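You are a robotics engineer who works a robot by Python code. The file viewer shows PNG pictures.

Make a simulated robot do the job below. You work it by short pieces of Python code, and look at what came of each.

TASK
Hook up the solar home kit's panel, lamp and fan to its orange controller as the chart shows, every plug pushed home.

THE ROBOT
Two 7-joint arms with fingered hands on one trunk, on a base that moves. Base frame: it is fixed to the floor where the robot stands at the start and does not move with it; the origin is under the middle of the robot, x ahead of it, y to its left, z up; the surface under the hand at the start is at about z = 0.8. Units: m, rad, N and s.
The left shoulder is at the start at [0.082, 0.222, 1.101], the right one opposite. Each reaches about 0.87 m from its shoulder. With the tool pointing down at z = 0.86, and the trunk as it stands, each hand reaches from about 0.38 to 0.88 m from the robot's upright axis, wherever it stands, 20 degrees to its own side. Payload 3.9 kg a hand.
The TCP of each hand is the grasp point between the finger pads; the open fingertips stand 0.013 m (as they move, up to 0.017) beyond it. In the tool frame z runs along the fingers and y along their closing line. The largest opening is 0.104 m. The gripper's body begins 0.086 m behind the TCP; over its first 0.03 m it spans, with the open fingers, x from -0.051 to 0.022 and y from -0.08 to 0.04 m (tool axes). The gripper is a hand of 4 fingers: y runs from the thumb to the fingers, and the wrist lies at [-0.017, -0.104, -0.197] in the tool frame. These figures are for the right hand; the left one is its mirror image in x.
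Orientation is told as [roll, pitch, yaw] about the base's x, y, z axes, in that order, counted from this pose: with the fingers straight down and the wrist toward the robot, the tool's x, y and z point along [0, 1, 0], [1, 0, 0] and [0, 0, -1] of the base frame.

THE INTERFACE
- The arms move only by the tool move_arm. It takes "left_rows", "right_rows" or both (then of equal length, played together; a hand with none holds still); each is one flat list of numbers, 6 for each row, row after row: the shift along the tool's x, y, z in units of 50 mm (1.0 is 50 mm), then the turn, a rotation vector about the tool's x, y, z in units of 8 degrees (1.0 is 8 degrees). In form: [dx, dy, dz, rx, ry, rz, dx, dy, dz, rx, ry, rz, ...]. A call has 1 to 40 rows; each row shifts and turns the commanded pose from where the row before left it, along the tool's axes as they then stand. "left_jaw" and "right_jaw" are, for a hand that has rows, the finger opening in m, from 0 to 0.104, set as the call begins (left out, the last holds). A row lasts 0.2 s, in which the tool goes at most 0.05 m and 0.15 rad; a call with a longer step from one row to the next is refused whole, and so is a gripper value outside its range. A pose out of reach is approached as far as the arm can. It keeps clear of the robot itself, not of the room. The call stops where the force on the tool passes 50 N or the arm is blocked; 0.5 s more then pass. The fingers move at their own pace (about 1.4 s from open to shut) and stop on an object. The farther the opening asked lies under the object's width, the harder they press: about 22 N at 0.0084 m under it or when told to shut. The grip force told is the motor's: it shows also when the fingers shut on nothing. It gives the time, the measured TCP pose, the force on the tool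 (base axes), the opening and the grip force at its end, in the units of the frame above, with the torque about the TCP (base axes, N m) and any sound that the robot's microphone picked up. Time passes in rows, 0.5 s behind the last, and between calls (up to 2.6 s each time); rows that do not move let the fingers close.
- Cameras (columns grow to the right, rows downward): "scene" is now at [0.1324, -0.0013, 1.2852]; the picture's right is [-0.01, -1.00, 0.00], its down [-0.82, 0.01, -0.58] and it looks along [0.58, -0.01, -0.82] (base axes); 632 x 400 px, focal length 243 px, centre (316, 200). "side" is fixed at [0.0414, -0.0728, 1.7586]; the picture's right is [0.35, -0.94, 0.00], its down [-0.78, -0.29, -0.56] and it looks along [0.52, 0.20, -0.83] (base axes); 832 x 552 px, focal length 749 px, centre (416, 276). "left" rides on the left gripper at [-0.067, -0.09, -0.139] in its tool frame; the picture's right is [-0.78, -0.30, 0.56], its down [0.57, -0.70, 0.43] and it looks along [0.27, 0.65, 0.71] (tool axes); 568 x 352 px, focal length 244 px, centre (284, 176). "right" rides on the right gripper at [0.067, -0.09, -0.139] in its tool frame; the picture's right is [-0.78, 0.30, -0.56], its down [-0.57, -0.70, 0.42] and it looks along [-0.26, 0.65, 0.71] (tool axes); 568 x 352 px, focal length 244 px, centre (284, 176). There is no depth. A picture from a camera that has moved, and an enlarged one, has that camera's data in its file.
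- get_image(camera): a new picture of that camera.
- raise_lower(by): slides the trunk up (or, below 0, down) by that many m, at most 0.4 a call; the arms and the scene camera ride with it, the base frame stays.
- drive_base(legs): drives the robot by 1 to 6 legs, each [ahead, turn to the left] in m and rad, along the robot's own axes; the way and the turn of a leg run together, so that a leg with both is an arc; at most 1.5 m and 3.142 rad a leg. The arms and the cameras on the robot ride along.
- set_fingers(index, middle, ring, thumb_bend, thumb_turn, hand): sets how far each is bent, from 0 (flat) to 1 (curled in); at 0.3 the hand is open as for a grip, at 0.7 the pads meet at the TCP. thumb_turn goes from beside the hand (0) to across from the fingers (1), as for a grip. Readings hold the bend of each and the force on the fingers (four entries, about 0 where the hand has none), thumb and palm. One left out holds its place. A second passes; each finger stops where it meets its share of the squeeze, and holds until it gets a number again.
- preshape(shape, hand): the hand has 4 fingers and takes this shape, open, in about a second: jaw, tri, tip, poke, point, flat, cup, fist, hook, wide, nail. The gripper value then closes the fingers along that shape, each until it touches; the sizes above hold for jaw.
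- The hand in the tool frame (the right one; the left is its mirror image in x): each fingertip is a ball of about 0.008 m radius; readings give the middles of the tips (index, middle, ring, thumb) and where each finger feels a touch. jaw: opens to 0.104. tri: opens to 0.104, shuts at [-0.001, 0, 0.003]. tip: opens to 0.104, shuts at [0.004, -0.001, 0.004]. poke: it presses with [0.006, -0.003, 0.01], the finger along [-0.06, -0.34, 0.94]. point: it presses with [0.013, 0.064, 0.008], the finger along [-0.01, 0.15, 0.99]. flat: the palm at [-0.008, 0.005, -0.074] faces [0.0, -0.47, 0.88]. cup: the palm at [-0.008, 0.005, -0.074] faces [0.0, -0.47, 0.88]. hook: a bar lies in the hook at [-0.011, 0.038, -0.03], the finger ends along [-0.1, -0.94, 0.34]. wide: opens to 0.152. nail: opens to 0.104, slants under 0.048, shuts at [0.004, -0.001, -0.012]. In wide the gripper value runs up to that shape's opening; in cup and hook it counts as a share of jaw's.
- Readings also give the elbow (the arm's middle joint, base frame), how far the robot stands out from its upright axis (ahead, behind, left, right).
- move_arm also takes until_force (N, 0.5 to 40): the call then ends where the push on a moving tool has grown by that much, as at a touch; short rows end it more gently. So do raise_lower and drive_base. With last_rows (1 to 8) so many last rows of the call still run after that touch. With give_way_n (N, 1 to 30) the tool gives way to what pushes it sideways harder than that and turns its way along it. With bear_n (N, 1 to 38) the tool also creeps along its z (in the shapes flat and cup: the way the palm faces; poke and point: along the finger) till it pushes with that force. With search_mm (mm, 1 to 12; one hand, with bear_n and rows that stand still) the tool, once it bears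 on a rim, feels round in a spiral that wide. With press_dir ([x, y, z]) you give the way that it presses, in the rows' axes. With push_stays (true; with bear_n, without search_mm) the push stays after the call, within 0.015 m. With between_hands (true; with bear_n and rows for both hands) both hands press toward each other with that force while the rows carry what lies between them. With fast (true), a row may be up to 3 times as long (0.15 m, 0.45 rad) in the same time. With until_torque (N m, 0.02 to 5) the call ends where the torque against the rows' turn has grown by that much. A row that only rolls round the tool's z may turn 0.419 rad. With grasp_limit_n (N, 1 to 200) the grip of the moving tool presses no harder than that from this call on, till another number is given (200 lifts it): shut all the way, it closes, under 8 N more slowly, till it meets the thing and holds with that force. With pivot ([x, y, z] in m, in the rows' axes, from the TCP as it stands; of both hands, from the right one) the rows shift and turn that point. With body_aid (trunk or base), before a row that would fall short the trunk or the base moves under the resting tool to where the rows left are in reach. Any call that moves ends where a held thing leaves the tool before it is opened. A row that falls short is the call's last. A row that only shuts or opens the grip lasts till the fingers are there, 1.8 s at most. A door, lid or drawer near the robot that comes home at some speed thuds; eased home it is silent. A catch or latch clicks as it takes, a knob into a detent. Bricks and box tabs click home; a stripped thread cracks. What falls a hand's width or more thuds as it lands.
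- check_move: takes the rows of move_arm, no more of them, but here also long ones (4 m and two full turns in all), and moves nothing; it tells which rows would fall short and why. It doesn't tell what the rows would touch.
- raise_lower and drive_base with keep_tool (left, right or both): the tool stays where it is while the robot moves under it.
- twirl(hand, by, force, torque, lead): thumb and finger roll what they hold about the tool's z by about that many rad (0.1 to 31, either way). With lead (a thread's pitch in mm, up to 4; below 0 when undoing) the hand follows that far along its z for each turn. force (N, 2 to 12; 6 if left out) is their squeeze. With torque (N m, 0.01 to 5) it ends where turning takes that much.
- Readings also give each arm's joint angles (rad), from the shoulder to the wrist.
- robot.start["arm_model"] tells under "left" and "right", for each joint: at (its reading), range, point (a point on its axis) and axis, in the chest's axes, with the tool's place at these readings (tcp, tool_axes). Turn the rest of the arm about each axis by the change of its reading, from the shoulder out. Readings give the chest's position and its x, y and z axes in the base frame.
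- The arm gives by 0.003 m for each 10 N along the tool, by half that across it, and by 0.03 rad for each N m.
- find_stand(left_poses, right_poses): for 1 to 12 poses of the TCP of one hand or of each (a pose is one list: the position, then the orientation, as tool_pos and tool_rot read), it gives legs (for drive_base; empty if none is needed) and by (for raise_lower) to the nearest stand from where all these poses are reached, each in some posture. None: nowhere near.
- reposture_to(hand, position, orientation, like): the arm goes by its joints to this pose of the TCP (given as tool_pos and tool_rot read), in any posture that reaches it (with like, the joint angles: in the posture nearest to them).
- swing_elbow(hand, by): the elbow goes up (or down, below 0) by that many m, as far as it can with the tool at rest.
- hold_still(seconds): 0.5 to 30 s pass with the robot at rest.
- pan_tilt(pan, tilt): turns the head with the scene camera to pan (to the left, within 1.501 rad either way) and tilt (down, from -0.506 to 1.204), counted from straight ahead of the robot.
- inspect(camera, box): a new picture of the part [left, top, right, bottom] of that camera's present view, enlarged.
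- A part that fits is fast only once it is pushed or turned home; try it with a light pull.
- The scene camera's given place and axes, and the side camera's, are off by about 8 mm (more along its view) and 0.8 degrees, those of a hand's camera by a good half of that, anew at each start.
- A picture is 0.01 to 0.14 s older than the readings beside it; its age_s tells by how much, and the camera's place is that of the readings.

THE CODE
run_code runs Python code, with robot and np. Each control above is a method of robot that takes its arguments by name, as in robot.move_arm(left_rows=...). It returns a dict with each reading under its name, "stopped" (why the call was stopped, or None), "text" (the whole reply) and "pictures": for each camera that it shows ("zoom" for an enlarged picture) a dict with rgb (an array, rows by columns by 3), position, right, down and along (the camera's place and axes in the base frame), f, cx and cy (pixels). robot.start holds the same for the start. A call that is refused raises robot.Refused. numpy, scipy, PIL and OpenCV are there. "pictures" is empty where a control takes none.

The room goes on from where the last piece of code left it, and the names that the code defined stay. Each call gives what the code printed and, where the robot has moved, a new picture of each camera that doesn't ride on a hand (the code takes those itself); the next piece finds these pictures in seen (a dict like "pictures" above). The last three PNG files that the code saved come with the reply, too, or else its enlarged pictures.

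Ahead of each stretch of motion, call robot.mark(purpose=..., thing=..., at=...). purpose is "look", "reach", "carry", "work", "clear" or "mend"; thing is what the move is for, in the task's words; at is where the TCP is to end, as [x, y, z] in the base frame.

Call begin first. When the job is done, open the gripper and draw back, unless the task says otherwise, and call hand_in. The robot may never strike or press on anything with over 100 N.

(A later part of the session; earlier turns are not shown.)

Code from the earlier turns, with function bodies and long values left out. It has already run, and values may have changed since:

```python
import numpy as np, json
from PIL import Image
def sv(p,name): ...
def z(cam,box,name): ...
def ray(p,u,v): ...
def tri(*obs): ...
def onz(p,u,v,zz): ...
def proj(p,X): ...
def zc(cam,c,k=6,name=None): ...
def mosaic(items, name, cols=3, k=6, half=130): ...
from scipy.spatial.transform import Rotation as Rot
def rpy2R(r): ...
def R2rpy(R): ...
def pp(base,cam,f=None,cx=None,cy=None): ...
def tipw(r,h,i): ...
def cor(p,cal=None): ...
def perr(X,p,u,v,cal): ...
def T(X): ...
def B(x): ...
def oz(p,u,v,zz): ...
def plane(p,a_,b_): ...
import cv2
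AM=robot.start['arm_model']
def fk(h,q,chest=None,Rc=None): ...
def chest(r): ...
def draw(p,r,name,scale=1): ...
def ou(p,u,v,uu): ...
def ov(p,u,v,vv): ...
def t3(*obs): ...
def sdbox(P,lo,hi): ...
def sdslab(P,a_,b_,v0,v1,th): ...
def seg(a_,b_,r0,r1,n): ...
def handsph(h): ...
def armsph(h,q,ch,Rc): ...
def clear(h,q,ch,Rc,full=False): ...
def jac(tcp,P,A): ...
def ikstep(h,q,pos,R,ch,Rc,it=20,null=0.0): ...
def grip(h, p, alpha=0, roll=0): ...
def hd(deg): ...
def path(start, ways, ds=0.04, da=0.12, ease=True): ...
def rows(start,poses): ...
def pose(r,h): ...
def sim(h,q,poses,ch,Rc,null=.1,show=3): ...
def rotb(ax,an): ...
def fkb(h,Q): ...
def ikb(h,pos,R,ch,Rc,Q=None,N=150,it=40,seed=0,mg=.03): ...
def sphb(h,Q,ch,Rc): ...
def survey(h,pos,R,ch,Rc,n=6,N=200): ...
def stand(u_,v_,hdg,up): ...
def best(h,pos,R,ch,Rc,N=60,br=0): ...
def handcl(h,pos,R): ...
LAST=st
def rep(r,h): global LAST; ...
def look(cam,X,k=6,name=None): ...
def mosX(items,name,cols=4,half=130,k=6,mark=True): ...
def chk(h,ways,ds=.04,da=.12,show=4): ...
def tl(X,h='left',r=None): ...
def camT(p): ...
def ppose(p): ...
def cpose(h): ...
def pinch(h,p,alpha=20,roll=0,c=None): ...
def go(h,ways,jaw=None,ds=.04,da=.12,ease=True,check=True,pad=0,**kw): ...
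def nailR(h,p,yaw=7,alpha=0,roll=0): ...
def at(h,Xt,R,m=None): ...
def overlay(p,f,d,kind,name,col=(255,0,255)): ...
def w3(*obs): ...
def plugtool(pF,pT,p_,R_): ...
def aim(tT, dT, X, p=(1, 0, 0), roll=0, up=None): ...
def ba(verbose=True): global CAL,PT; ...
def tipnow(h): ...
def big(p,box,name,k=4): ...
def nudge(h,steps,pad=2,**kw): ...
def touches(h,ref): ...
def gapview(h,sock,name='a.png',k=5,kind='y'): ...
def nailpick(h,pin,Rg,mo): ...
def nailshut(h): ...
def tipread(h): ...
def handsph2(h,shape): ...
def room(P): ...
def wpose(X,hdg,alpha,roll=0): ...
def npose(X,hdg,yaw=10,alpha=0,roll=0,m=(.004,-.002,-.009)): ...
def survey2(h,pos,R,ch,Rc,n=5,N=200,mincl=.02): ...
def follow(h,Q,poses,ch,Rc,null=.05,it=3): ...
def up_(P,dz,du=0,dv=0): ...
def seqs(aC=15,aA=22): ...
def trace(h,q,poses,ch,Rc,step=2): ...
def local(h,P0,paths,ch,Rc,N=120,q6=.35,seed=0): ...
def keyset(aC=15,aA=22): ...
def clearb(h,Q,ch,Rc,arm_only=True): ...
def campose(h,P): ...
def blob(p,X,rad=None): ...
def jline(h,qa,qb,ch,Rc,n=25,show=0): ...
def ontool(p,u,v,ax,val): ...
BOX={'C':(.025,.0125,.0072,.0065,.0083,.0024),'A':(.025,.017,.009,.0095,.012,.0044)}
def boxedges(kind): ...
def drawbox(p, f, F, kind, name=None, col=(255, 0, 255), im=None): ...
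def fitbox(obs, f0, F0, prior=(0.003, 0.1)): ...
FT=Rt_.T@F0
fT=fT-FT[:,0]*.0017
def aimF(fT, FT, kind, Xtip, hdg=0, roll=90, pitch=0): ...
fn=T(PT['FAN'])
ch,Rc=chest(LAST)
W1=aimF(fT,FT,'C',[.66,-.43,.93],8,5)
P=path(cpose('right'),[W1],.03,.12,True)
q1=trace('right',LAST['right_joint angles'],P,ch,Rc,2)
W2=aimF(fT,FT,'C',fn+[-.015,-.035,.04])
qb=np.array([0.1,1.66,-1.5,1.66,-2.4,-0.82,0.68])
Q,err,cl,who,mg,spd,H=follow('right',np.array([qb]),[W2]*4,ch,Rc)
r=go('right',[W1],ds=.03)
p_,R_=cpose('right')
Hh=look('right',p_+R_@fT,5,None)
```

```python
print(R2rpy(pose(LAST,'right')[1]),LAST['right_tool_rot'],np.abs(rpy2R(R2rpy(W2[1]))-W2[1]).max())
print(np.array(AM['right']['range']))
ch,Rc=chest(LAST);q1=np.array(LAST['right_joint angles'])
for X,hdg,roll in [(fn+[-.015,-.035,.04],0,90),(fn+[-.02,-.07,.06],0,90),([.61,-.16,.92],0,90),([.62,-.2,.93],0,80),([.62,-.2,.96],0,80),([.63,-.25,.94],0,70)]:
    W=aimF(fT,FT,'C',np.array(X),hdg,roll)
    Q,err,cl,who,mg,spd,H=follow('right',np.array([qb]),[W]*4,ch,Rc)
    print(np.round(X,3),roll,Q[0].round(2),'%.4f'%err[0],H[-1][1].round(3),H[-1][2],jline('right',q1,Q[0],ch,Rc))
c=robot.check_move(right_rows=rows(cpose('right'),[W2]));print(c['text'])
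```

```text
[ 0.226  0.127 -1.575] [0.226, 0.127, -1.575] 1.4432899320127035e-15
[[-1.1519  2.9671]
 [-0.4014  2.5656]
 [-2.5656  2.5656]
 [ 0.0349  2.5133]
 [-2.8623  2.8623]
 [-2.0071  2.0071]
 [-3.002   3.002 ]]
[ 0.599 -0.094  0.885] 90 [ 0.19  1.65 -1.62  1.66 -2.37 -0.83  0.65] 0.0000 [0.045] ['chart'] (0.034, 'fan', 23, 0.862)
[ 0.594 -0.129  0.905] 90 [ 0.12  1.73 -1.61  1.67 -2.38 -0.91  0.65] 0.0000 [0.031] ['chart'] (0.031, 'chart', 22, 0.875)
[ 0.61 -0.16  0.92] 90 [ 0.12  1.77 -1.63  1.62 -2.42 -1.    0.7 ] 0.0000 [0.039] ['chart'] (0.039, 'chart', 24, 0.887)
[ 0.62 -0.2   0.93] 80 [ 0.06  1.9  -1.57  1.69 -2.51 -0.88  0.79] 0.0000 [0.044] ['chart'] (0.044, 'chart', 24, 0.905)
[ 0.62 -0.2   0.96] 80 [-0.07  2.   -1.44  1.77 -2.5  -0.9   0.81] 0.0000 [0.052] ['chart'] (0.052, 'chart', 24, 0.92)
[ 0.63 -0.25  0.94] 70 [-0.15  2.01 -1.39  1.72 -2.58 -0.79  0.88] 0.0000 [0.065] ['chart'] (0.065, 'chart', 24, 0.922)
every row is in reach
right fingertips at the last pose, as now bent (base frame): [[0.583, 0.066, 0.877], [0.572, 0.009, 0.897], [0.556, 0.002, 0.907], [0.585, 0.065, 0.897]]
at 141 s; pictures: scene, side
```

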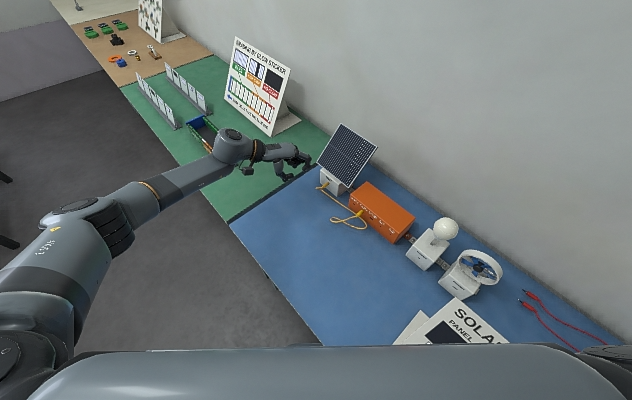

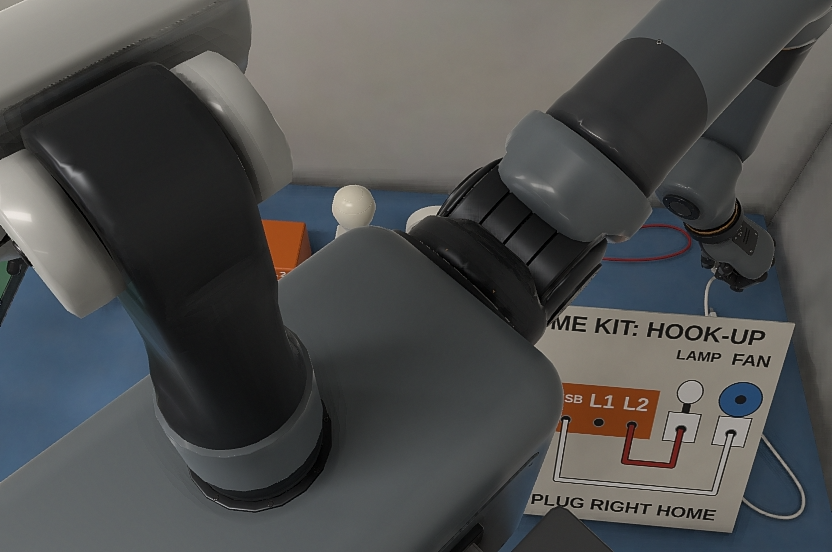

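```python
W3=aimF(fT,FT,'C',fn+[-.012,0,0.004])
for X,hdg,roll in [([.62,-.2,.93],0,80),([.63,-.25,.94],0,70),([.64,-.26,.93],0,60),([.65,-.28,.93],0,55)]:
    W=aimF(fT,FT,'C',np.array(X),hdg,roll)
    Q,err,cl,who,mg,spd,H=follow('right',np.array([qb]),[W]*4,ch,Rc)
    Qs=np.array([q1+(qb-q1)*s for s in(.5,.6,.7,.8)])
    Q2,err2,cl2,who2,mg2,spd2,H2=follow('right',Qs,[W]*5,ch,Rc)
    for q in [Q[0]]+list(Q2[1:3]):
        P=path(W,[W2,W3],.03,.12,True);Qe,e,c_,w_,m_,s_,_=follow('right',np.array([q]),P,ch,Rc)
        print(np.round(X,3),roll,q.round(2),jline('right',q1,q,ch,Rc),'->',Qe[0].round(2),c_.round(3),w_,m_.round(2))
```

```text
[ 0.62 -0.2   0.93] 80 [ 0.06  1.9  -1.57  1.69 -2.51 -0.88  0.79] (0.044, 'chart', 24, 0.905) -> [ 0.23  1.52 -1.61  1.57 -2.35 -0.77  0.65] [0.03] ['chart@2'] [0.37]
[ 0.62 -0.2   0.93] 80 [ 0.13  1.9  -1.65  1.69 -2.51 -0.88  0.79] (0.044, 'chart', 24, 0.905) -> [ 0.26  1.52 -1.65  1.56 -2.33 -0.78  0.64] [0.03] ['chart@2'] [0.37]
[ 0.62 -0.2   0.93] 80 [ 0.11  1.9  -1.63  1.69 -2.51 -0.88  0.79] (0.044, 'chart', 24, 0.905) -> [ 0.25  1.52 -1.64  1.56 -2.33 -0.78  0.65] [0.03] ['chart@2'] [0.37]
[ 0.63 -0.25  0.94] 70 [-0.15  2.01 -1.39  1.72 -2.58 -0.79  0.88] (0.065, 'chart', 24, 0.922) -> [ 0.13  1.52 -1.48  1.58 -2.41 -0.74  0.69] [0.027] ['chart@4'] [0.31]
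[ 0.63 -0.25  0.94] 70 [-0.11  2.01 -1.43  1.72 -2.59 -0.79  0.88] (0.065, 'chart', 24, 0.922) -> [ 0.15  1.52 -1.5   1.57 -2.4  -0.74  0.69] [0.027] ['chart@4'] [0.3]
[ 0.63 -0.25  0.94] 70 [-0.09  2.01 -1.45  1.72 -2.59 -0.79  0.88] (0.065, 'chart', 24, 0.922) -> [ 0.15  1.52 -1.51  1.57 -2.39 -0.75  0.68] [0.027] ['chart@4'] [0.3]
[ 0.64 -0.26  0.93] 60 [-0.38  2.07 -1.11  1.79 -2.66 -0.6   1.01] (0.078, 'chart', 24, 0.927) -> [ 0.06  1.52 -1.38  1.58 -2.45 -0.72  0.72] [0.027] ['chart@4'] [0.25]
[ 0.64 -0.26  0.93] 60 [-0.42  2.08 -1.08  1.79 -2.65 -0.6   1.  ] (0.078, 'chart', 24, 0.928) -> [ 0.05  1.52 -1.37  1.58 -2.46 -0.72  0.72] [0.027] ['chart@4'] [0.27]
[ 0.64 -0.26  0.93] 60 [-0.44  2.08 -1.06  1.79 -2.64 -0.6   1.  ] (0.078, 'chart', 24, 0.928) -> [ 0.04  1.52 -1.36  1.58 -2.46 -0.71  0.73] [0.027] ['chart@4'] [0.27]
[ 0.65 -0.28  0.93] 55 [-0.57  2.11 -0.94  1.78 -2.68 -0.55  1.07] (0.087, 'chart', 7, 0.933) -> [ 0.02  1.52 -1.33  1.59 -2.48 -0.71  0.73] [0.027] ['chart@5'] [0.24]
[ 0.65 -0.28  0.93] 55 [-0.64  2.12 -0.88  1.77 -2.65 -0.56  1.05] (0.088, 'chart', 5, 0.933) -> [ 0.01  1.52 -1.32  1.59 -2.49 -0.71  0.74] [0.027] ['chart@5'] [0.27]
[ 0.65 -0.28  0.93] 55 [-0.65  2.12 -0.87  1.77 -2.64 -0.56  1.05] (0.088, 'chart', 5, 0.933) -> [ 0.01  1.52 -1.32  1.59 -2.49 -0.71  0.74] [0.027] ['chart@5'] [0.27]
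at 141 s; pictures: none, as the robot has not moved
```

```python
def repo(h,W,like):
    try:
        r=robot.reposture_to(hand=h,position=[float(x) for x in W[0]],orientation=[float(x) for x in R2rpy(W[1])],like=[float(x) for x in like]);rep(r,h);return r
    except robot.Refused as e:
        print('refused',T(W[0]).round(3),e);return None
for X,hdg,roll,like in [([.62,-.2,.93],0,80,[0.13,1.9,-1.65,1.69,-2.51,-0.88,0.79]),([.63,-.25,.94],0,70,[-0.09,2.01,-1.45,1.72,-2.59,-0.79,0.88]),([.64,-.26,.93],0,60,[-0.38,2.07,-1.11,1.79,-2.66,-0.6,1.01]),([.65,-.28,.93],0,55,[-0.57,2.11,-0.94,1.78,-2.68,-0.55,1.07])]:
    W=aimF(fT,FT,'C',np.array(X),hdg,roll)
    r=repo('right',W,like)
    if r: break
p_,R_=cpose('right');print(T(p_),T(p_-W[0])*1e3)
Hh=look('right',p_+R_@fT,5,None);drawbox(Hh,p_+R_@fT,R_@FT,'C','a.png')
Image.fromarray(np.asarray(robot.get_image(camera='right')['pictures']['right']['rgb'])).resize((1136,704)).save('c.png')
```

```text
refused [ 0.592 -0.206  0.931] it found no way there; nothing moved
refused [ 0.602 -0.256  0.942] it found no way there; nothing moved
refused [ 0.612 -0.266  0.933] it found no way there; nothing moved
refused [ 0.622 -0.285  0.934] it found no way there; nothing moved
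[ 0.6297 -0.433   0.9361] [   7.4009 -147.8142    2.3187]
at 141 s; pictures: scene, side, a.png, c.png
```

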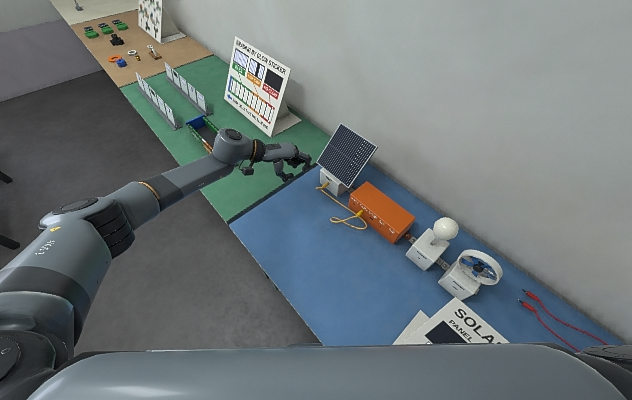

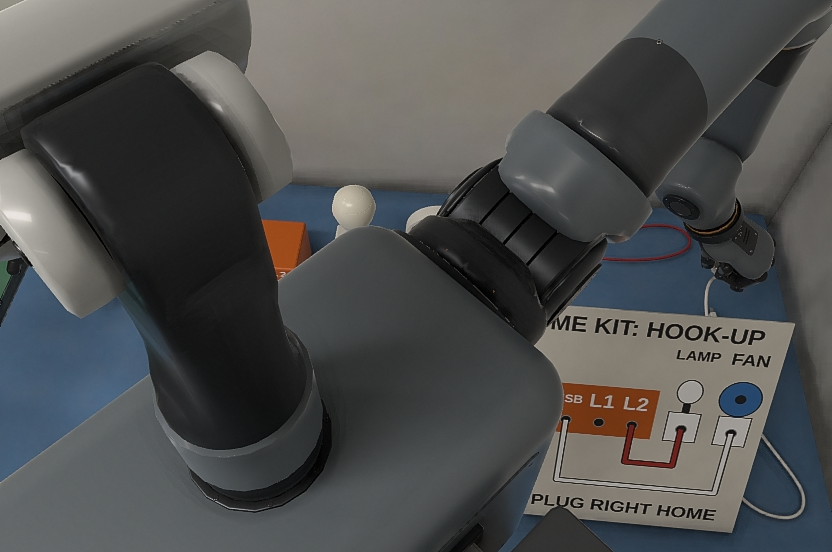

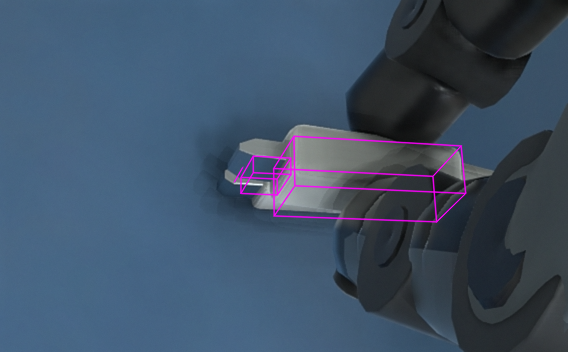

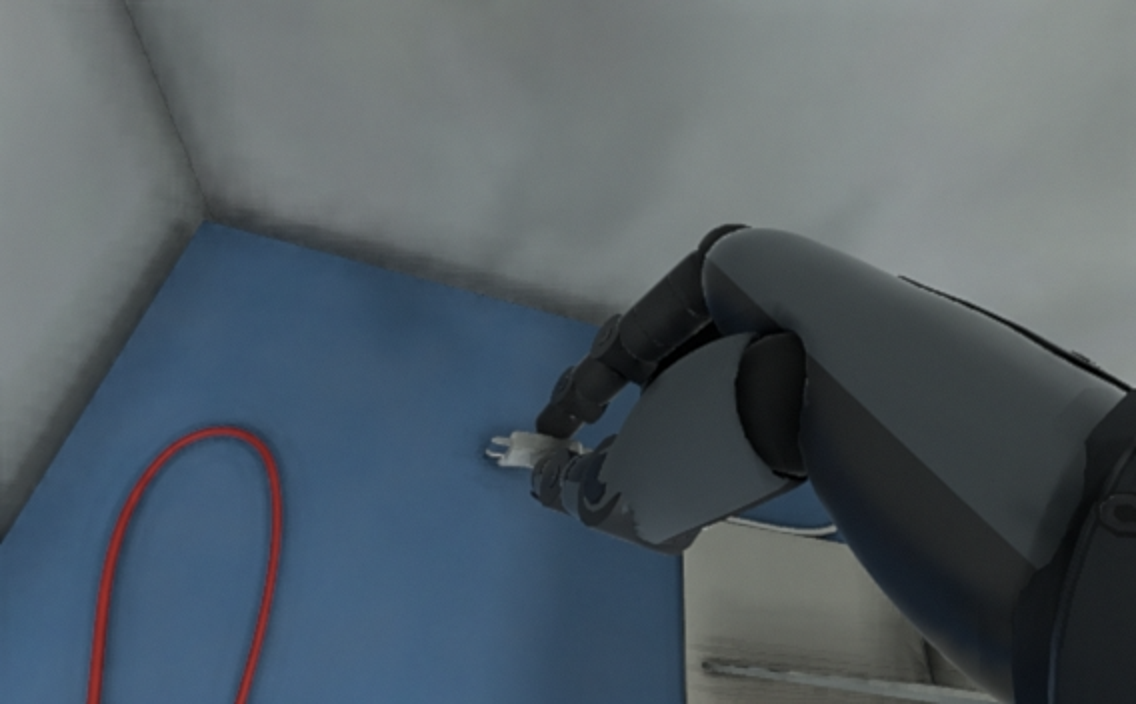

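```python
def follow2(h,Q,poses,ch,Rc,null=.05,it=4,lam=1e-4,wr=.3,wj=None,drift=None,cap=.3):
    rg=np.array(AM[h]['range']);Q=np.array(Q,float);N=len(Q);H=[]
    wj=np.ones((N,7)) if wj is None else wj;drift=np.zeros((N,7)) if drift is None else drift
    for j,(p,R) in enumerate(poses):
        pos=Rc.T@(p-ch);R=Rc.T@R
        for k in range(it):
            tcp,Rt,P,A=fkb(h,Q);e=np.c_[pos-tcp,wr*Rot.from_matrix(R@Rt.transpose(0,2,1)).as_rotvec()]
            J=np.concatenate([np.cross(A,tcp[:,None]-P),wr*A],2).transpose(0,2,1)
            x=(Q-rg.mean(1))/(np.diff(rg)[:,0]/2);w=wj/(1+20*np.maximum(abs(x)-.7,0)**2/.09);Jw=J*w[:,None]
            Jp=Jw.transpose(0,2,1)@np.linalg.inv(Jw@J.transpose(0,2,1)+lam*np.eye(6));dq=(Jp@e[...,None])[...,0]
            if k<1: dq+=((np.eye(7)-Jp@J)@(-null*x**3+drift)[...,None])[...,0]
            Q=np.clip(Q+dq*np.minimum(1,cap/np.maximum(abs(dq).max(1),1e-9))[:,None],rg[:,0]+.02,rg[:,1]-.02)
        H.append(Q.copy())
    return np.array(H)
def fkpose(h,q,ch,Rc):
    t,Rt,_,_=fkb(h,np.array([q]));return Rc@t[0]+ch,Rc@Rt[0]
def dense(s0,P):
    o=[];a=s0
    for b in P:
        o+=[((a[0]+b[0])/2,Rot.from_rotvec(Rot.from_matrix(b[1]@a[1].T).as_rotvec()/2).as_matrix()@a[1]),b];a=b
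    return o
def ens(h,q0,s0,P,N=40,seed=0):
    rs=np.random.RandomState(seed);out=[]
    for lam in(1e-5,1e-4,2e-3):
        Q=np.array(q0)+rs.randn(N,7)*.01
        out.append(follow2(h,Q,dense(s0,P),ch,Rc,lam=lam,wj=np.exp(rs.randn(N,7)*.4),drift=rs.randn(N,7)*.015))
    return np.concatenate(out,1)
s0=cpose('right')
for qe in ([0.13,1.9,-1.65,1.69,-2.51,-0.88,0.79],[0.2,2.0,-1.69,1.72,-1.85,-0.6,0.2],[0.21,2.0,-1.69,1.72,-2.1,-0.6,0.3],[0.21,2.05,-1.69,1.75,-1.77,-0.55,0.1]):
    qe=np.array(qe);n=int(abs(qe-q1).max()/.12)+1
    P=[fkpose('right',q1+(qe-q1)*s,ch,Rc) for s in np.linspace(0,1,n+1)[1:]]
    H=ens('right',q1,s0,P);F=H[-1]
    print(qe,'end',T(P[-1][0]).round(3),'n',n,'crossed',(F[:,5]<0).mean().round(2),F[F[:,5]<0].mean(0).round(2),F[F[:,5]<0].std(0).round(2),jline('right',q1,qe,ch,Rc))
    print('   maxstep',max(np.linalg.norm(Rot.from_matrix(b[1]@a[1].T).as_rotvec()) for a,b in zip([s0]+P,P)).round(3),max(np.linalg.norm(b[0]-a[0]) for a,b in zip([s0]+P,P)).round(3))
```

```text
[ 0.13  1.9  -1.65  1.69 -2.51 -0.88  0.79] end [ 0.592 -0.208  0.93 ] n 12 crossed 1.0 [-0.09  1.9  -1.42  1.69 -2.51 -0.88  0.8 ] [0.17 0.   0.17 0.   0.   0.   0.01] (0.043, 'chart', 24, 0.904)
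   maxstep 0.14 0.024
[ 0.2   2.   -1.69  1.72 -1.85 -0.6   0.2 ] end [ 0.717 -0.234  0.954] n 10 crossed 1.0 [ 0.12  2.   -1.61  1.72 -1.84 -0.6   0.2 ] [0.14 0.   0.13 0.   0.02 0.01 0.  ] (0.07, 'chart', 24, 0.918)
   maxstep 0.116 0.024
[ 0.21  2.   -1.69  1.72 -2.1  -0.6   0.3 ] end [ 0.686 -0.231  0.945] n 10 crossed 1.0 [ 0.07  2.   -1.56  1.72 -2.08 -0.61  0.29] [0.13 0.   0.12 0.   0.02 0.01 0.01] (0.067, 'chart', 24, 0.918)
   maxstep 0.116 0.023
[ 0.21  2.05 -1.69  1.75 -1.77 -0.55  0.1 ] end [ 0.73  -0.243  0.968] n 9 crossed 1.0 [ 0.15  2.05 -1.64  1.75 -1.76 -0.56  0.1 ] [0.13 0.   0.11 0.   0.02 0.01 0.  ] (0.08, 'chart', 24, 0.924)
   maxstep 0.123 0.026
at 141 s; pictures: none, as the robot has not moved
```

```python
def flip(q):
    q=np.array(q,float).copy();q[4]+=np.pi if q[4]<0 else -np.pi;q[5]*=-1;q[6]+=np.pi if q[6]<0 else -np.pi;return q
def jpath(h,qa,qe,s0,da=.125,ds=.045):
    qa=np.array(qa,float);qe=np.array(qe,float);f0=fkpose(h,qa,ch,Rc);dp=s0[0]-f0[0];dR=Rot.from_matrix(s0[1]@f0[1].T).as_rotvec()
    S=np.linspace(0,1,201);F=[fkpose(h,qa+(qe-qa)*s,ch,Rc) for s in S]
    c=np.r_[0,np.cumsum([max(np.linalg.norm(b[0]-a[0])/ds,np.linalg.norm(Rot.from_matrix(b[1]@a[1].T).as_rotvec())/da) for a,b in zip(F,F[1:])])]
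    n=int(np.ceil(c[-1]+1));t=np.r_[.5,np.arange(1,n-1)+.5,n-1]/(n-1)*c[-1];o=[]
    for s in np.interp(t,c,S):
        p,R=fkpose(h,qa+(qe-qa)*s,ch,Rc);o.append((p+dp*(1-s),Rot.from_rotvec(dR*max(0,1-4*s)).as_matrix()@R))
    return o
f0=fkpose('right',q1,ch,Rc);print('model off',(s0[0]-f0[0])*1e3,np.degrees(Rot.from_matrix(s0[1]@f0[1].T).as_rotvec()))
qe0=np.array([0.13,1.9,-1.65,1.69,-2.51,-0.88,0.79])
for s in np.linspace(.3,1,8):
    q=q1+(qe0-q1)*s;print(round(s,2),T(fkpose('right',q,ch,Rc)[0]).round(3),q[4:].round(2),clear('right',q,ch,Rc),clear('right',flip(q),ch,Rc))
qe=q1+(qe0-q1)*.7
P=jpath('right',q1,qe,s0);H=ens('right',q1,s0,P);F=H[-1];print(len(P),(F[:,5]<0).mean(),F.mean(0).round(2),F.std(0).round(2))
print(robot.check_move(right_rows=rows(s0,P))['text'])
```

```text
model off [-1.4468  1.2115 -0.795 ] [-0.1026 -0.0035 -0.0985]
0.3 [ 0.668 -0.369  0.911] [-1.99  0.08  0.07] (0.07, 'chart', 16) (0.046, 'back', 35)
0.4 [ 0.67  -0.343  0.906] [-2.07 -0.06  0.17] (0.065, 'chart', 16) (0.046, 'back', 35)
0.5 [ 0.668 -0.316  0.904] [-2.14 -0.2   0.27] (0.06, 'chart', 16) (0.046, 'back', 35)
0.6 [ 0.66  -0.29   0.905] [-2.22 -0.33  0.38] (0.056, 'chart', 16) (0.047, 'back', 35)
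0.7 [ 0.648 -0.266  0.907] [-2.29 -0.47  0.48] (0.052, 'chart', 16) (0.05, 'back', 35)
0.8 [ 0.633 -0.243  0.913] [-2.36 -0.61  0.58] (0.048, 'chart', 16) (0.054, 'back', 35)
0.9 [ 0.613 -0.224  0.92 ] [-2.44 -0.74  0.69] (0.045, 'chart', 16) (0.06, 'back', 35)
1.0 [ 0.592 -0.208  0.93 ] [-2.51 -0.88  0.79] (0.043, 'chart', 16) (0.068, 'back', 35)
10 1.0 [ 0.02  1.96 -1.53  1.71 -2.27 -0.47  0.47] [0.13 0.   0.12 0.   0.01 0.   0.  ]
every row is in reach
right fingertips at the last pose, as now bent (base frame): [[0.707, -0.077, 0.899], [0.681, -0.118, 0.936], [0.661, -0.121, 0.941], [0.701, -0.069, 0.917]]
at 141 s; pictures: scene, side
```

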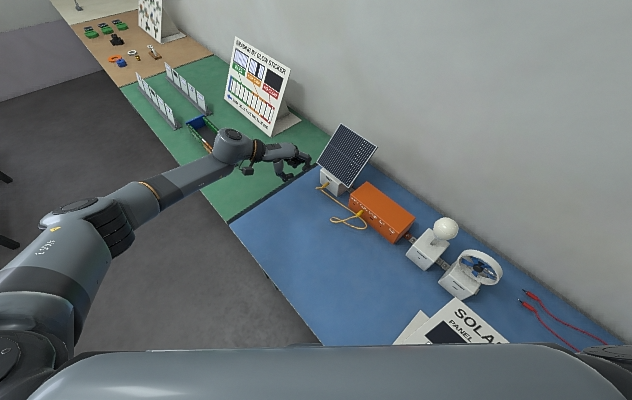

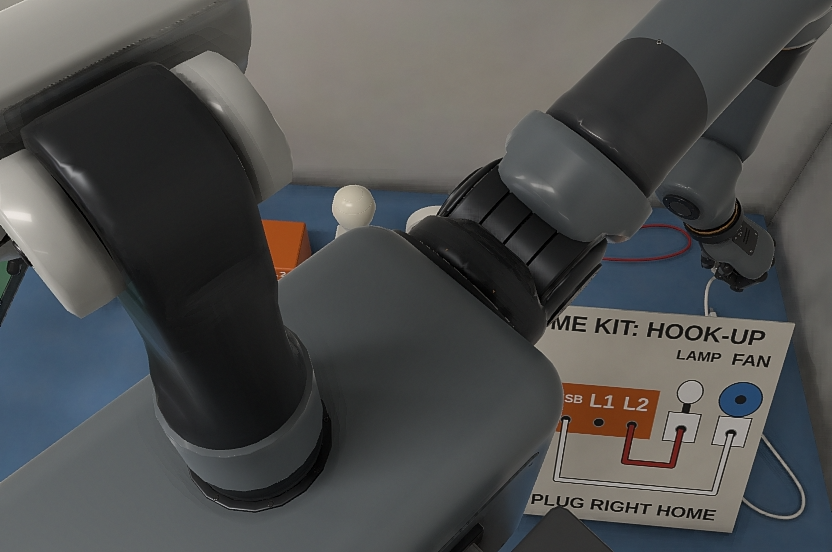

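```python
r=robot.move_arm(right_rows=rows(s0,P));rep(r,'right')
p_,R_=cpose('right');print(T(p_),T(p_-P[-1][0])*1e3,np.degrees(Rot.from_matrix(R_@P[-1][1].T).as_rotvec()))
Hh=look('right',p_+R_@fT,5,None);drawbox(Hh,p_+R_@fT,R_@FT,'C','a.png')
Image.fromarray(np.asarray(robot.get_image(camera='right')['pictures']['right']['rgb'])).resize((1136,704)).save('c.png')
```

```text
t 143.3 stop: None | T [ 0.6514 -0.266   0.9069] rot [0.084, 1.059, -1.647] F [ 0.1  0.2 -0.9] M [-0.02, 0.02, -0.01] open 0.0018 grip 3.5
  q [-0.103, 1.958, -1.405, 1.707, -2.274, -0.476, 0.487] elb [ 0.537 -0.304  1.43 ] chest z 1.3473 clear (0.054, 'chart', 16)
  tips [[0.0066, 0.0069, 0.0047], [-0.0106, -0.0038, -0.0519], [-0.0302, -0.006, -0.0599], [0.0004, -0.0116, 0.0028]] ff [3.6, 0.0, 0.0, 0.0, 3.5, 0.0] bend [0.69, 0.97, 0.99, 0.68, 1.0]
   ["right joints allow a turn about the tool's z of: [2.269, 0.0]"]
[ 0.651  -0.2656  0.9073] [ 2.5776  0.0008 -0.0937] [-0.0218  0.0593  0.0391]
at 143 s; pictures: scene, side, a.png, c.png
```

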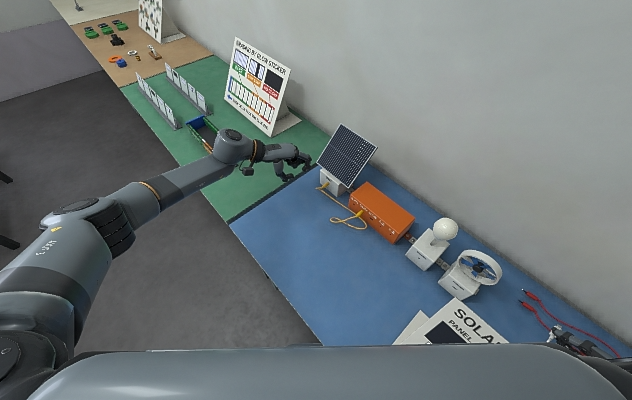

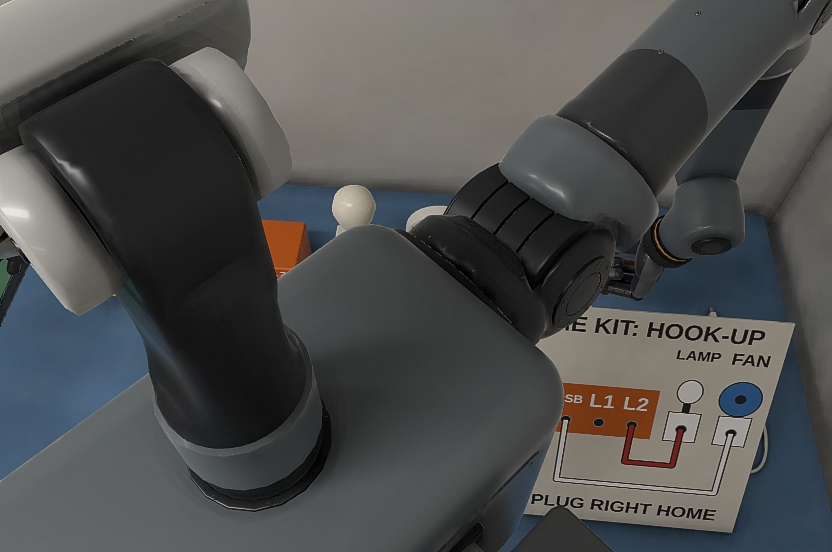

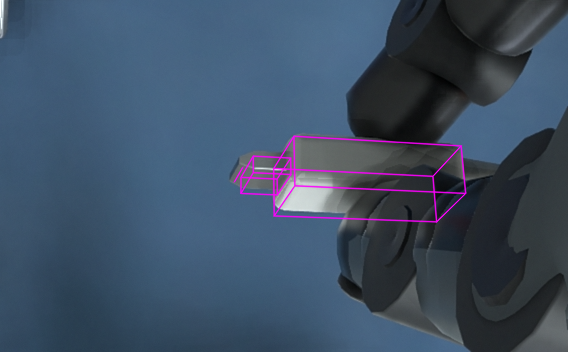

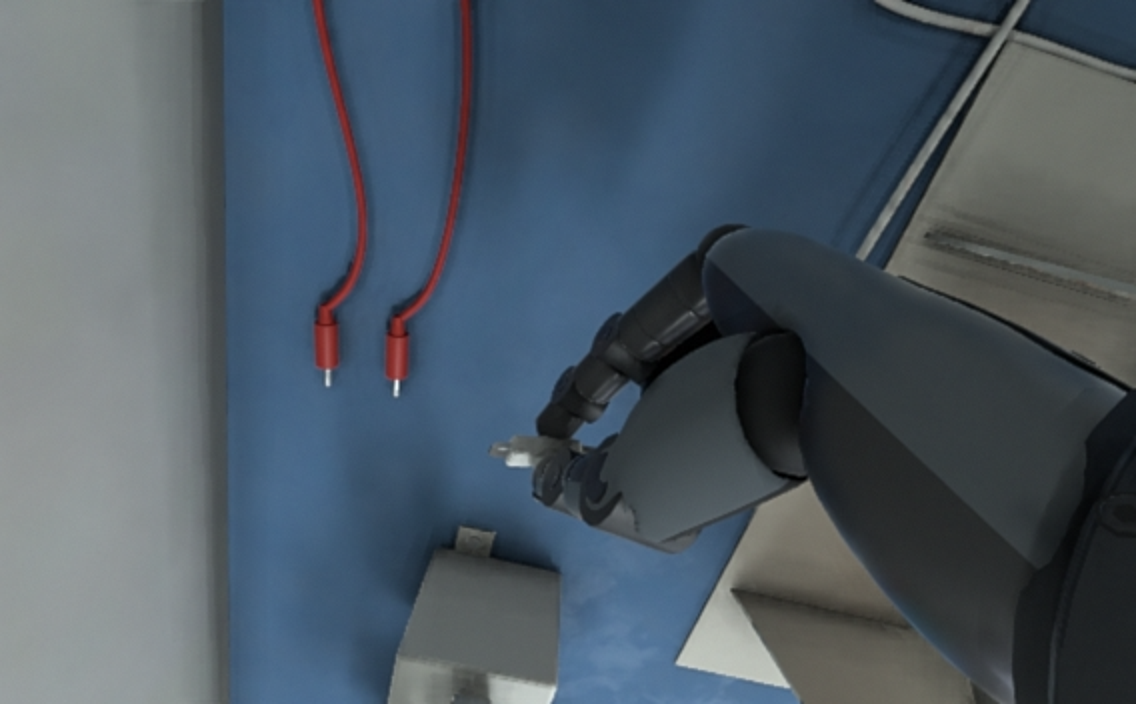

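```python
ch,Rc=chest(LAST)
Wa=aimF(fT,FT,'C',np.array([.63,-.19,.905]),0,78);Wb=aimF(fT,FT,'C',fn+[-.016,-.04,.03],0,90);Wc=aimF(fT,FT,'C',fn+[-.014,-.003,.008],0,90)
P=path(cpose('right'),[Wa,Wb,Wc],.03,.12,True)
trace('right',LAST['right_joint angles'],P,ch,Rc,1)
for p,R in P: print(T(p).round(3),handcl('right',p,R))
```

```text
0 [ 0.64 -0.26  0.91] [-0.12  1.95 -1.38  1.7  -2.33 -0.51  0.55] 0.054 chart elb [ 0.54 -0.31  1.43] off [1.  0.1 0.2]
1 [ 0.63 -0.24  0.91] [-0.14  1.93 -1.35  1.7  -2.41 -0.59  0.65] 0.053 chart elb [ 0.54 -0.31  1.42] off [1.  0.2 0.2]
2 [ 0.62 -0.23  0.91] [-0.15  1.9  -1.33  1.68 -2.47 -0.67  0.74] 0.052 chart elb [ 0.54 -0.31  1.41] off [1.  0.2 0.2]
3 [ 0.61 -0.21  0.91] [-0.14  1.87 -1.32  1.67 -2.53 -0.74  0.81] 0.053 chart elb [ 0.54 -0.31  1.4 ] off [0.9 0.3 0.2]
4 [ 0.6  -0.19  0.91] [-0.11  1.84 -1.34  1.66 -2.54 -0.79  0.84] 0.051 chart elb [ 0.54 -0.31  1.39] off [0.9 0.3 0.2]
5 [ 0.59 -0.17  0.9 ] [-0.09  1.79 -1.35  1.68 -2.51 -0.8   0.79] 0.043 chart elb [ 0.54 -0.31  1.38] off [1.  0.2 0.2]
6 [ 0.58 -0.14  0.89] [-0.06  1.73 -1.36  1.67 -2.47 -0.8   0.74] 0.041 chart elb [ 0.55 -0.31  1.36] off [1.  0.2 0.2]
7 [ 0.57 -0.12  0.88] [-0.03  1.66 -1.38  1.64 -2.45 -0.81  0.71] 0.046 chart elb [ 0.55 -0.31  1.34] off [1.  0.2 0.1]
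8 [ 0.57 -0.09  0.87] [ 0.03  1.6  -1.42  1.62 -2.43 -0.79  0.69] 0.053 chart elb [ 0.55 -0.31  1.33] off [1.  0.1 0.1]
9 [ 0.57 -0.08  0.86] [ 0.09  1.56 -1.46  1.6  -2.41 -0.76  0.68] 0.059 chart elb [ 0.55 -0.3   1.32] off [1.  0.1 0.1]
10 [ 0.57 -0.07  0.85] [ 0.14  1.54 -1.5   1.59 -2.39 -0.75  0.68] 0.062 chart elb [ 0.56 -0.3   1.31] off [1.  0.1 0.1]
err 0.0000 cl 0.041 chart@6 margin 0.32 step 0.10
[ 0.644 -0.259  0.907] [('chart', 0.078), ('table', 0.088), ('strut1', 0.115)]
[ 0.632 -0.244  0.907] [('chart', 0.076), ('table', 0.087), ('strut1', 0.11)]
[ 0.621 -0.228  0.907] [('chart', 0.075), ('table', 0.084), ('strut1', 0.107)]
[ 0.61  -0.21   0.907] [('chart', 0.076), ('table', 0.081), ('ring', 0.095)]
[ 0.599 -0.19   0.906] [('chart', 0.075), ('table', 0.078), ('ring', 0.081)]
[ 0.588 -0.167  0.901] [('ring', 0.067), ('table', 0.07), ('chart', 0.071)]
[ 0.578 -0.141  0.892] [('ring', 0.057), ('table', 0.058), ('fan', 0.062)]
[ 0.572 -0.116  0.881] [('table', 0.043), ('fan', 0.043), ('foot', 0.049)]
[ 0.57  -0.092  0.869] [('table', 0.029), ('fan', 0.029), ('foot', 0.036)]
[ 0.571 -0.076  0.859] [('table', 0.019), ('strut2', 0.024), ('fan', 0.024)]
[ 0.572 -0.068  0.854] [('table', 0.014), ('strut2', 0.018), ('fan', 0.023)]
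at 143 s; pictures: none, as the robot has not moved
```

```python
robot.mark(purpose='carry',thing="fan's white plug",at=[float(x) for x in Wc[0]])
r=go('right',[Wa,Wb,Wc],ds=.03)
def views(kind,k=(6,6,6),cams=('right','scene','left'),h='right',sock=None):
    p_,R_=cpose(h);o={}
    for c,kk,nm in zip(cams,k,'abc'):
        p=look(c,p_+R_@fT+R_@FT[:,0]*.005,kk,None);o[c]=p
        im=np.ascontiguousarray(np.asarray(p['rgb'])).copy();raw=im.copy();drawbox(p,p_+R_@fT,R_@FT,kind,None,im=im)
        if sock is not None:
            w,t=BOX[kind][4:6];c_=[proj(cor(p),B(sock+[0,a*w/2,b*t/2])) for a,b in((1,1),(1,-1),(-1,-1),(-1,1))]
            cv2.polylines(im,[((np.array(c_)-.5)*16).astype(np.int32)],True,(0,255,0),1,cv2.LINE_AA,4)
        Image.fromarray(np.concatenate([raw,im],1)).save(nm+'.png')
    return o
o=views('C',sock=fn)
```

```text
sim q [ 0.14  1.54 -1.5   1.59 -2.39 -0.75  0.68] worst (0.014, 'table', 39, 10) rows 11
t 146.0 stop: None | T [ 0.5753 -0.0695  0.8559] rot [-1.431, 1.144, -2.995] F [-0.4 -0.5  0.3] M [0.02, 0.02, 0.04] open 0.0013 grip 2.7
  q [-0.016, 1.539, -1.302, 1.604, -2.48, -0.717, 0.731] elb [ 0.549 -0.312  1.312] chest z 1.3473 clear (0.015, 'table', 39)
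  tips [[0.007, 0.0069, 0.0035], [-0.0106, -0.0038, -0.0519], [-0.0302, -0.006, -0.0599], [-0.0008, -0.0126, 0.0031]] ff [3.7, 0.0, 0.0, 0.0, 3.6, 0.1] bend [0.7, 0.97, 0.99, 0.68, 1.0]
   ["right joints allow a turn about the tool's z of: [1.745, -3.316]"]
  cpose [ 0.5722 -0.0704  0.8555] off mm [-0.2 -2.3  1.9] deg [ 0.22  0.08 -0.21]
at 147 s; pictures: scene, side, a.png, b.png, c.png
```

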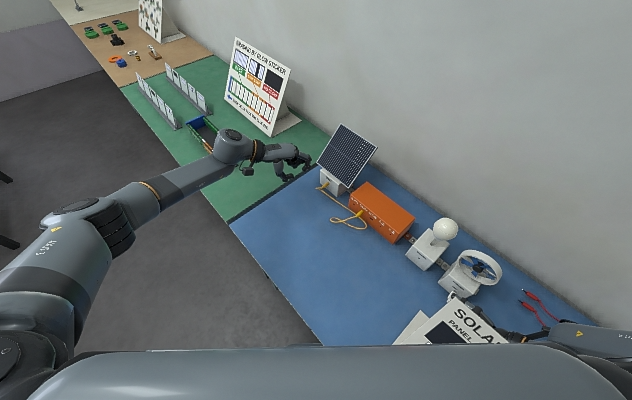

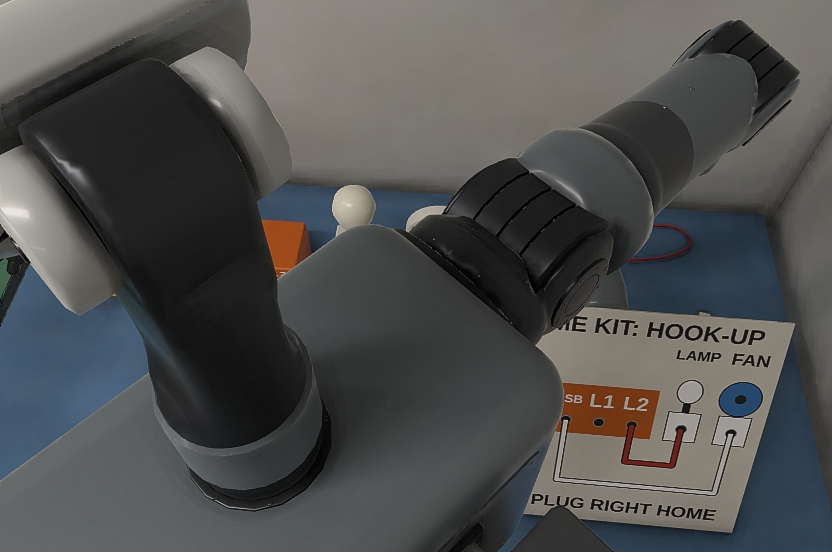

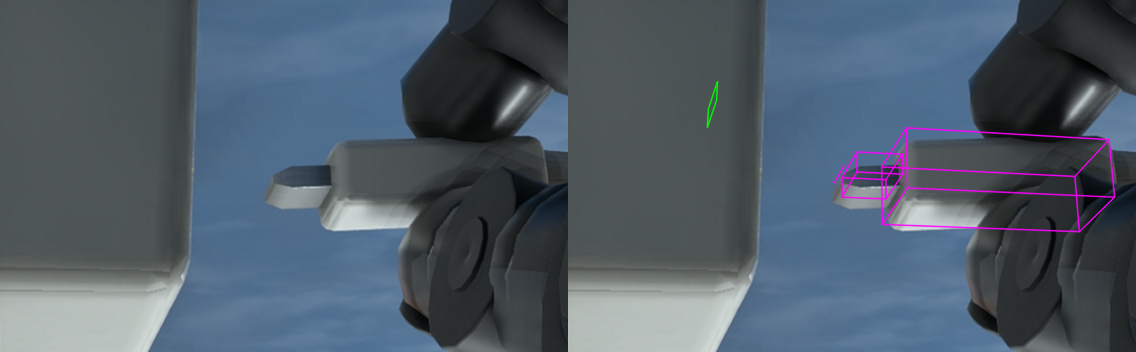

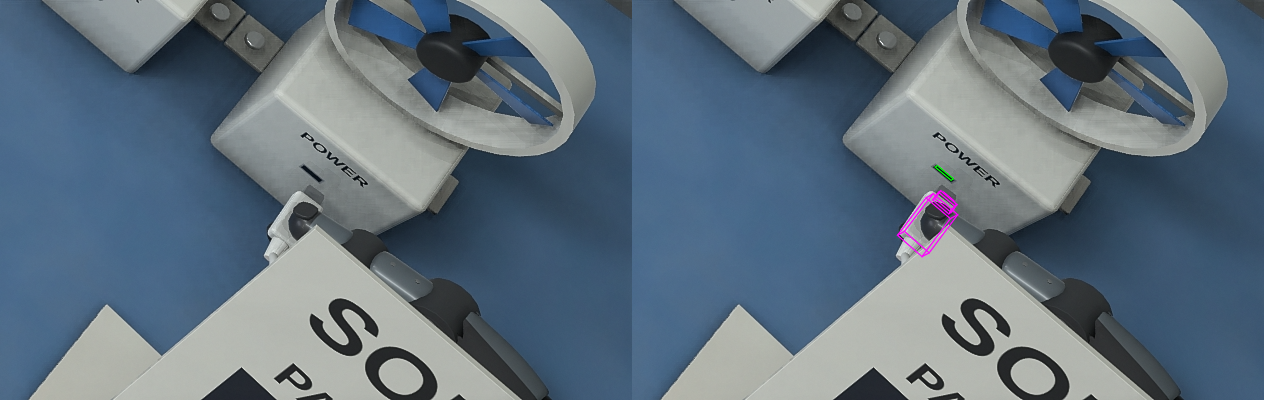

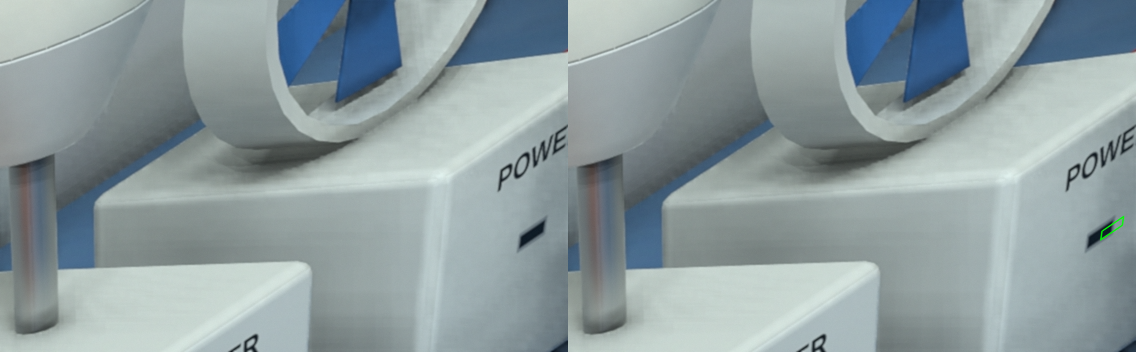

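```python
def crop(p,c,hw,hh,k,name,im=None,step=10):
    im=np.asarray(p['rgb']) if im is None else im;x0,y0=max(0,int(c[0]-hw)),max(0,int(c[1]-hh));a=np.ascontiguousarray(im[y0:y0+2*hh,x0:x0+2*hw]);a=cv2.resize(a,None,fx=k,fy=k,interpolation=cv2.INTER_CUBIC)
    for x in range(-(-x0//step)*step,x0+2*hw,step):
        cv2.line(a,((x-x0)*k,0),((x-x0)*k,8),(255,255,0),1)
        if x%(2*step)==0: cv2.putText(a,str(x),((x-x0)*k-12,22),0,.4,(255,255,0),1)
    for y in range(-(-y0//step)*step,y0+2*hh,step):
        cv2.line(a,(0,(y-y0)*k),(8,(y-y0)*k),(255,255,0),1)
        if y%(2*step)==0: cv2.putText(a,str(y),(10,(y-y0)*k+4),0,.4,(255,255,0),1)
    if name: Image.fromarray(a).save(name)
    print(name,'origin',x0,y0,'k',k);return a
crop(o['right'],(410,185),160,70,4,'a.png');crop(o['scene'],(300,215),60,60,8,'b.png')
```

```text
a.png origin 250 115 k 4
b.png origin 240 155 k 8
at 147 s; pictures: a.png, b.png
```

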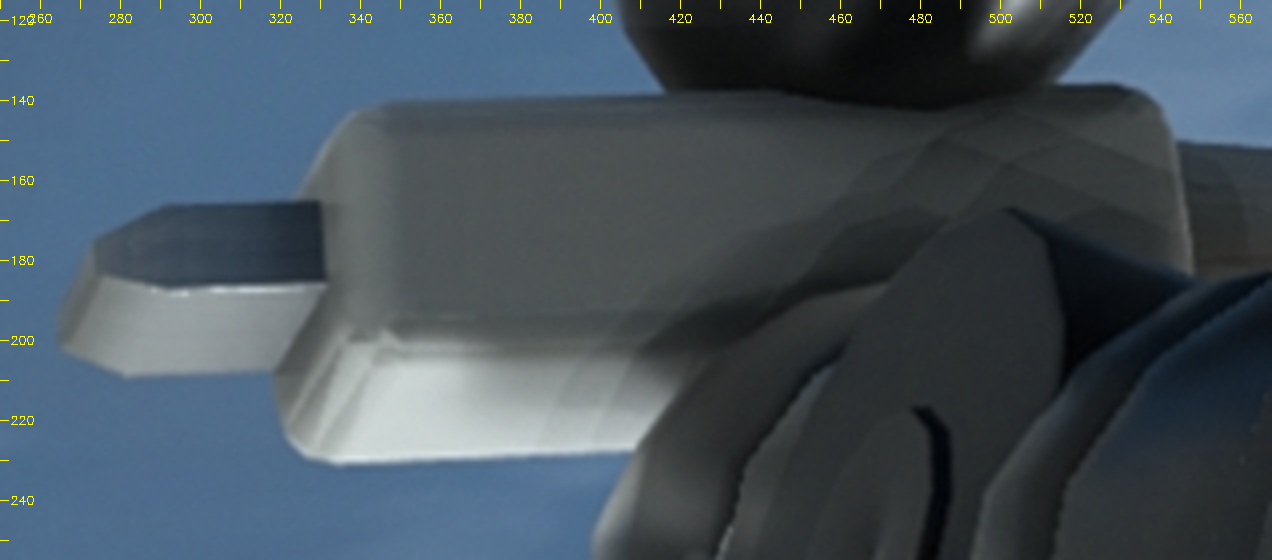

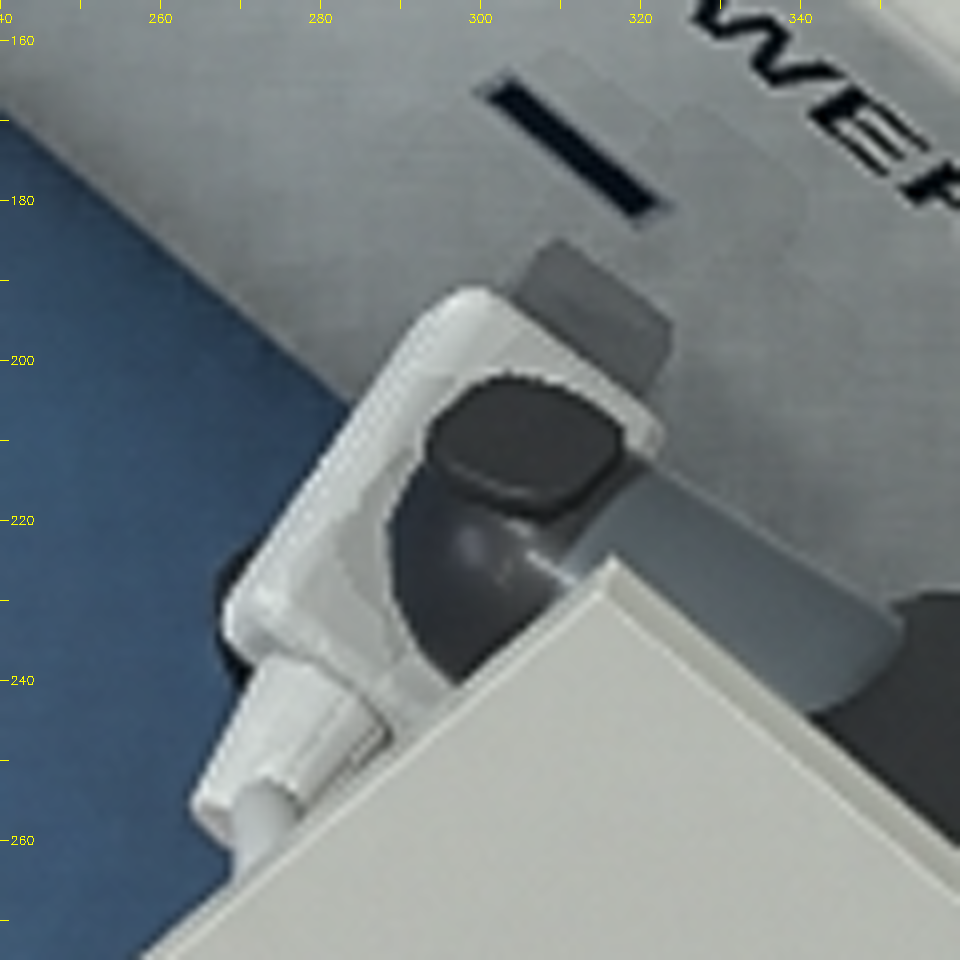

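```python
Hh,S=o['right'],o['scene'];p_,R_=ppose(Hh) if False else cpose('right')
L,W_,T_,Lp,Wp,Tp=BOX['C'];xt=.0043
obs=[(Hh,(Lp,Wp/2,0),274.5,179.8),(Hh,(Lp,-Wp/2,0),264,199),(Hh,(xt,Wp/2,Tp/2),292,166.3),(Hh,(xt,Wp/2,-Tp/2),293,187.5),(Hh,(xt,-Wp/2,-Tp/2),281,209),
(Hh,(0,W_/2,T_/2),337,140),(Hh,(0,W_/2,-T_/2),337,201),(Hh,(0,-W_/2,-T_/2),318,234),(Hh,(-L,W_/2,T_/2),545,134.5),
(S,(Lp,-Wp/2,0),309.5,184.5),(S,(Lp,Wp/2,0),324.5,195.5),(S,(0,-W_/2,-T_/2),299.5,188.5),(S,(0,W_/2,-T_/2),325,208.5),(S,(-L,-W_/2,-T_/2),267,231)]
f,F=fitbox(obs,p_+R_@fT,R_@FT)
print('tip',T(f+F[:,0]*Lp),'rel socket mm',((T(f+F[:,0]*Lp)-fn)*1e3).round(1));print(np.array([T(F[:,i]) for i in range(3)]).round(3))
print('socket px',proj(cor(S),B(fn)))
im=drawbox(Hh,f,F,'C');crop(Hh,(340,185),230,130,3,'a.png',im);im=drawbox(S,f,F,'C');crop(S,(340,170),150,100,4,'b.png',im)
```

```text
fit res px [ 0.8 -1.8  0.3  0.6  2.   1.   2.1  0.3  2.3 -0.1 -3.8  0.5  0.2  0.8 -0.9 -1.5 -6.9  2.2 -2.9  2.7 -0.8  4.5 -1.2  3.7 -0.9  3.3  3.8  1.6] sd mm/deg [0.1 0.2 0.1] [0.7 0.5 0.6]
tip [ 0.5998 -0.0625  0.8567] rel socket mm [-14.3  -3.9  11.2]
[[ 0.997  0.046  0.055]
 [ 0.044 -0.998  0.046]
 [ 0.057 -0.044 -0.997]]
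socket px [312.2527 172.9773]
a.png origin 110 55 k 3
b.png origin 190 70 k 4
at 147 s; pictures: a.png, b.png
```

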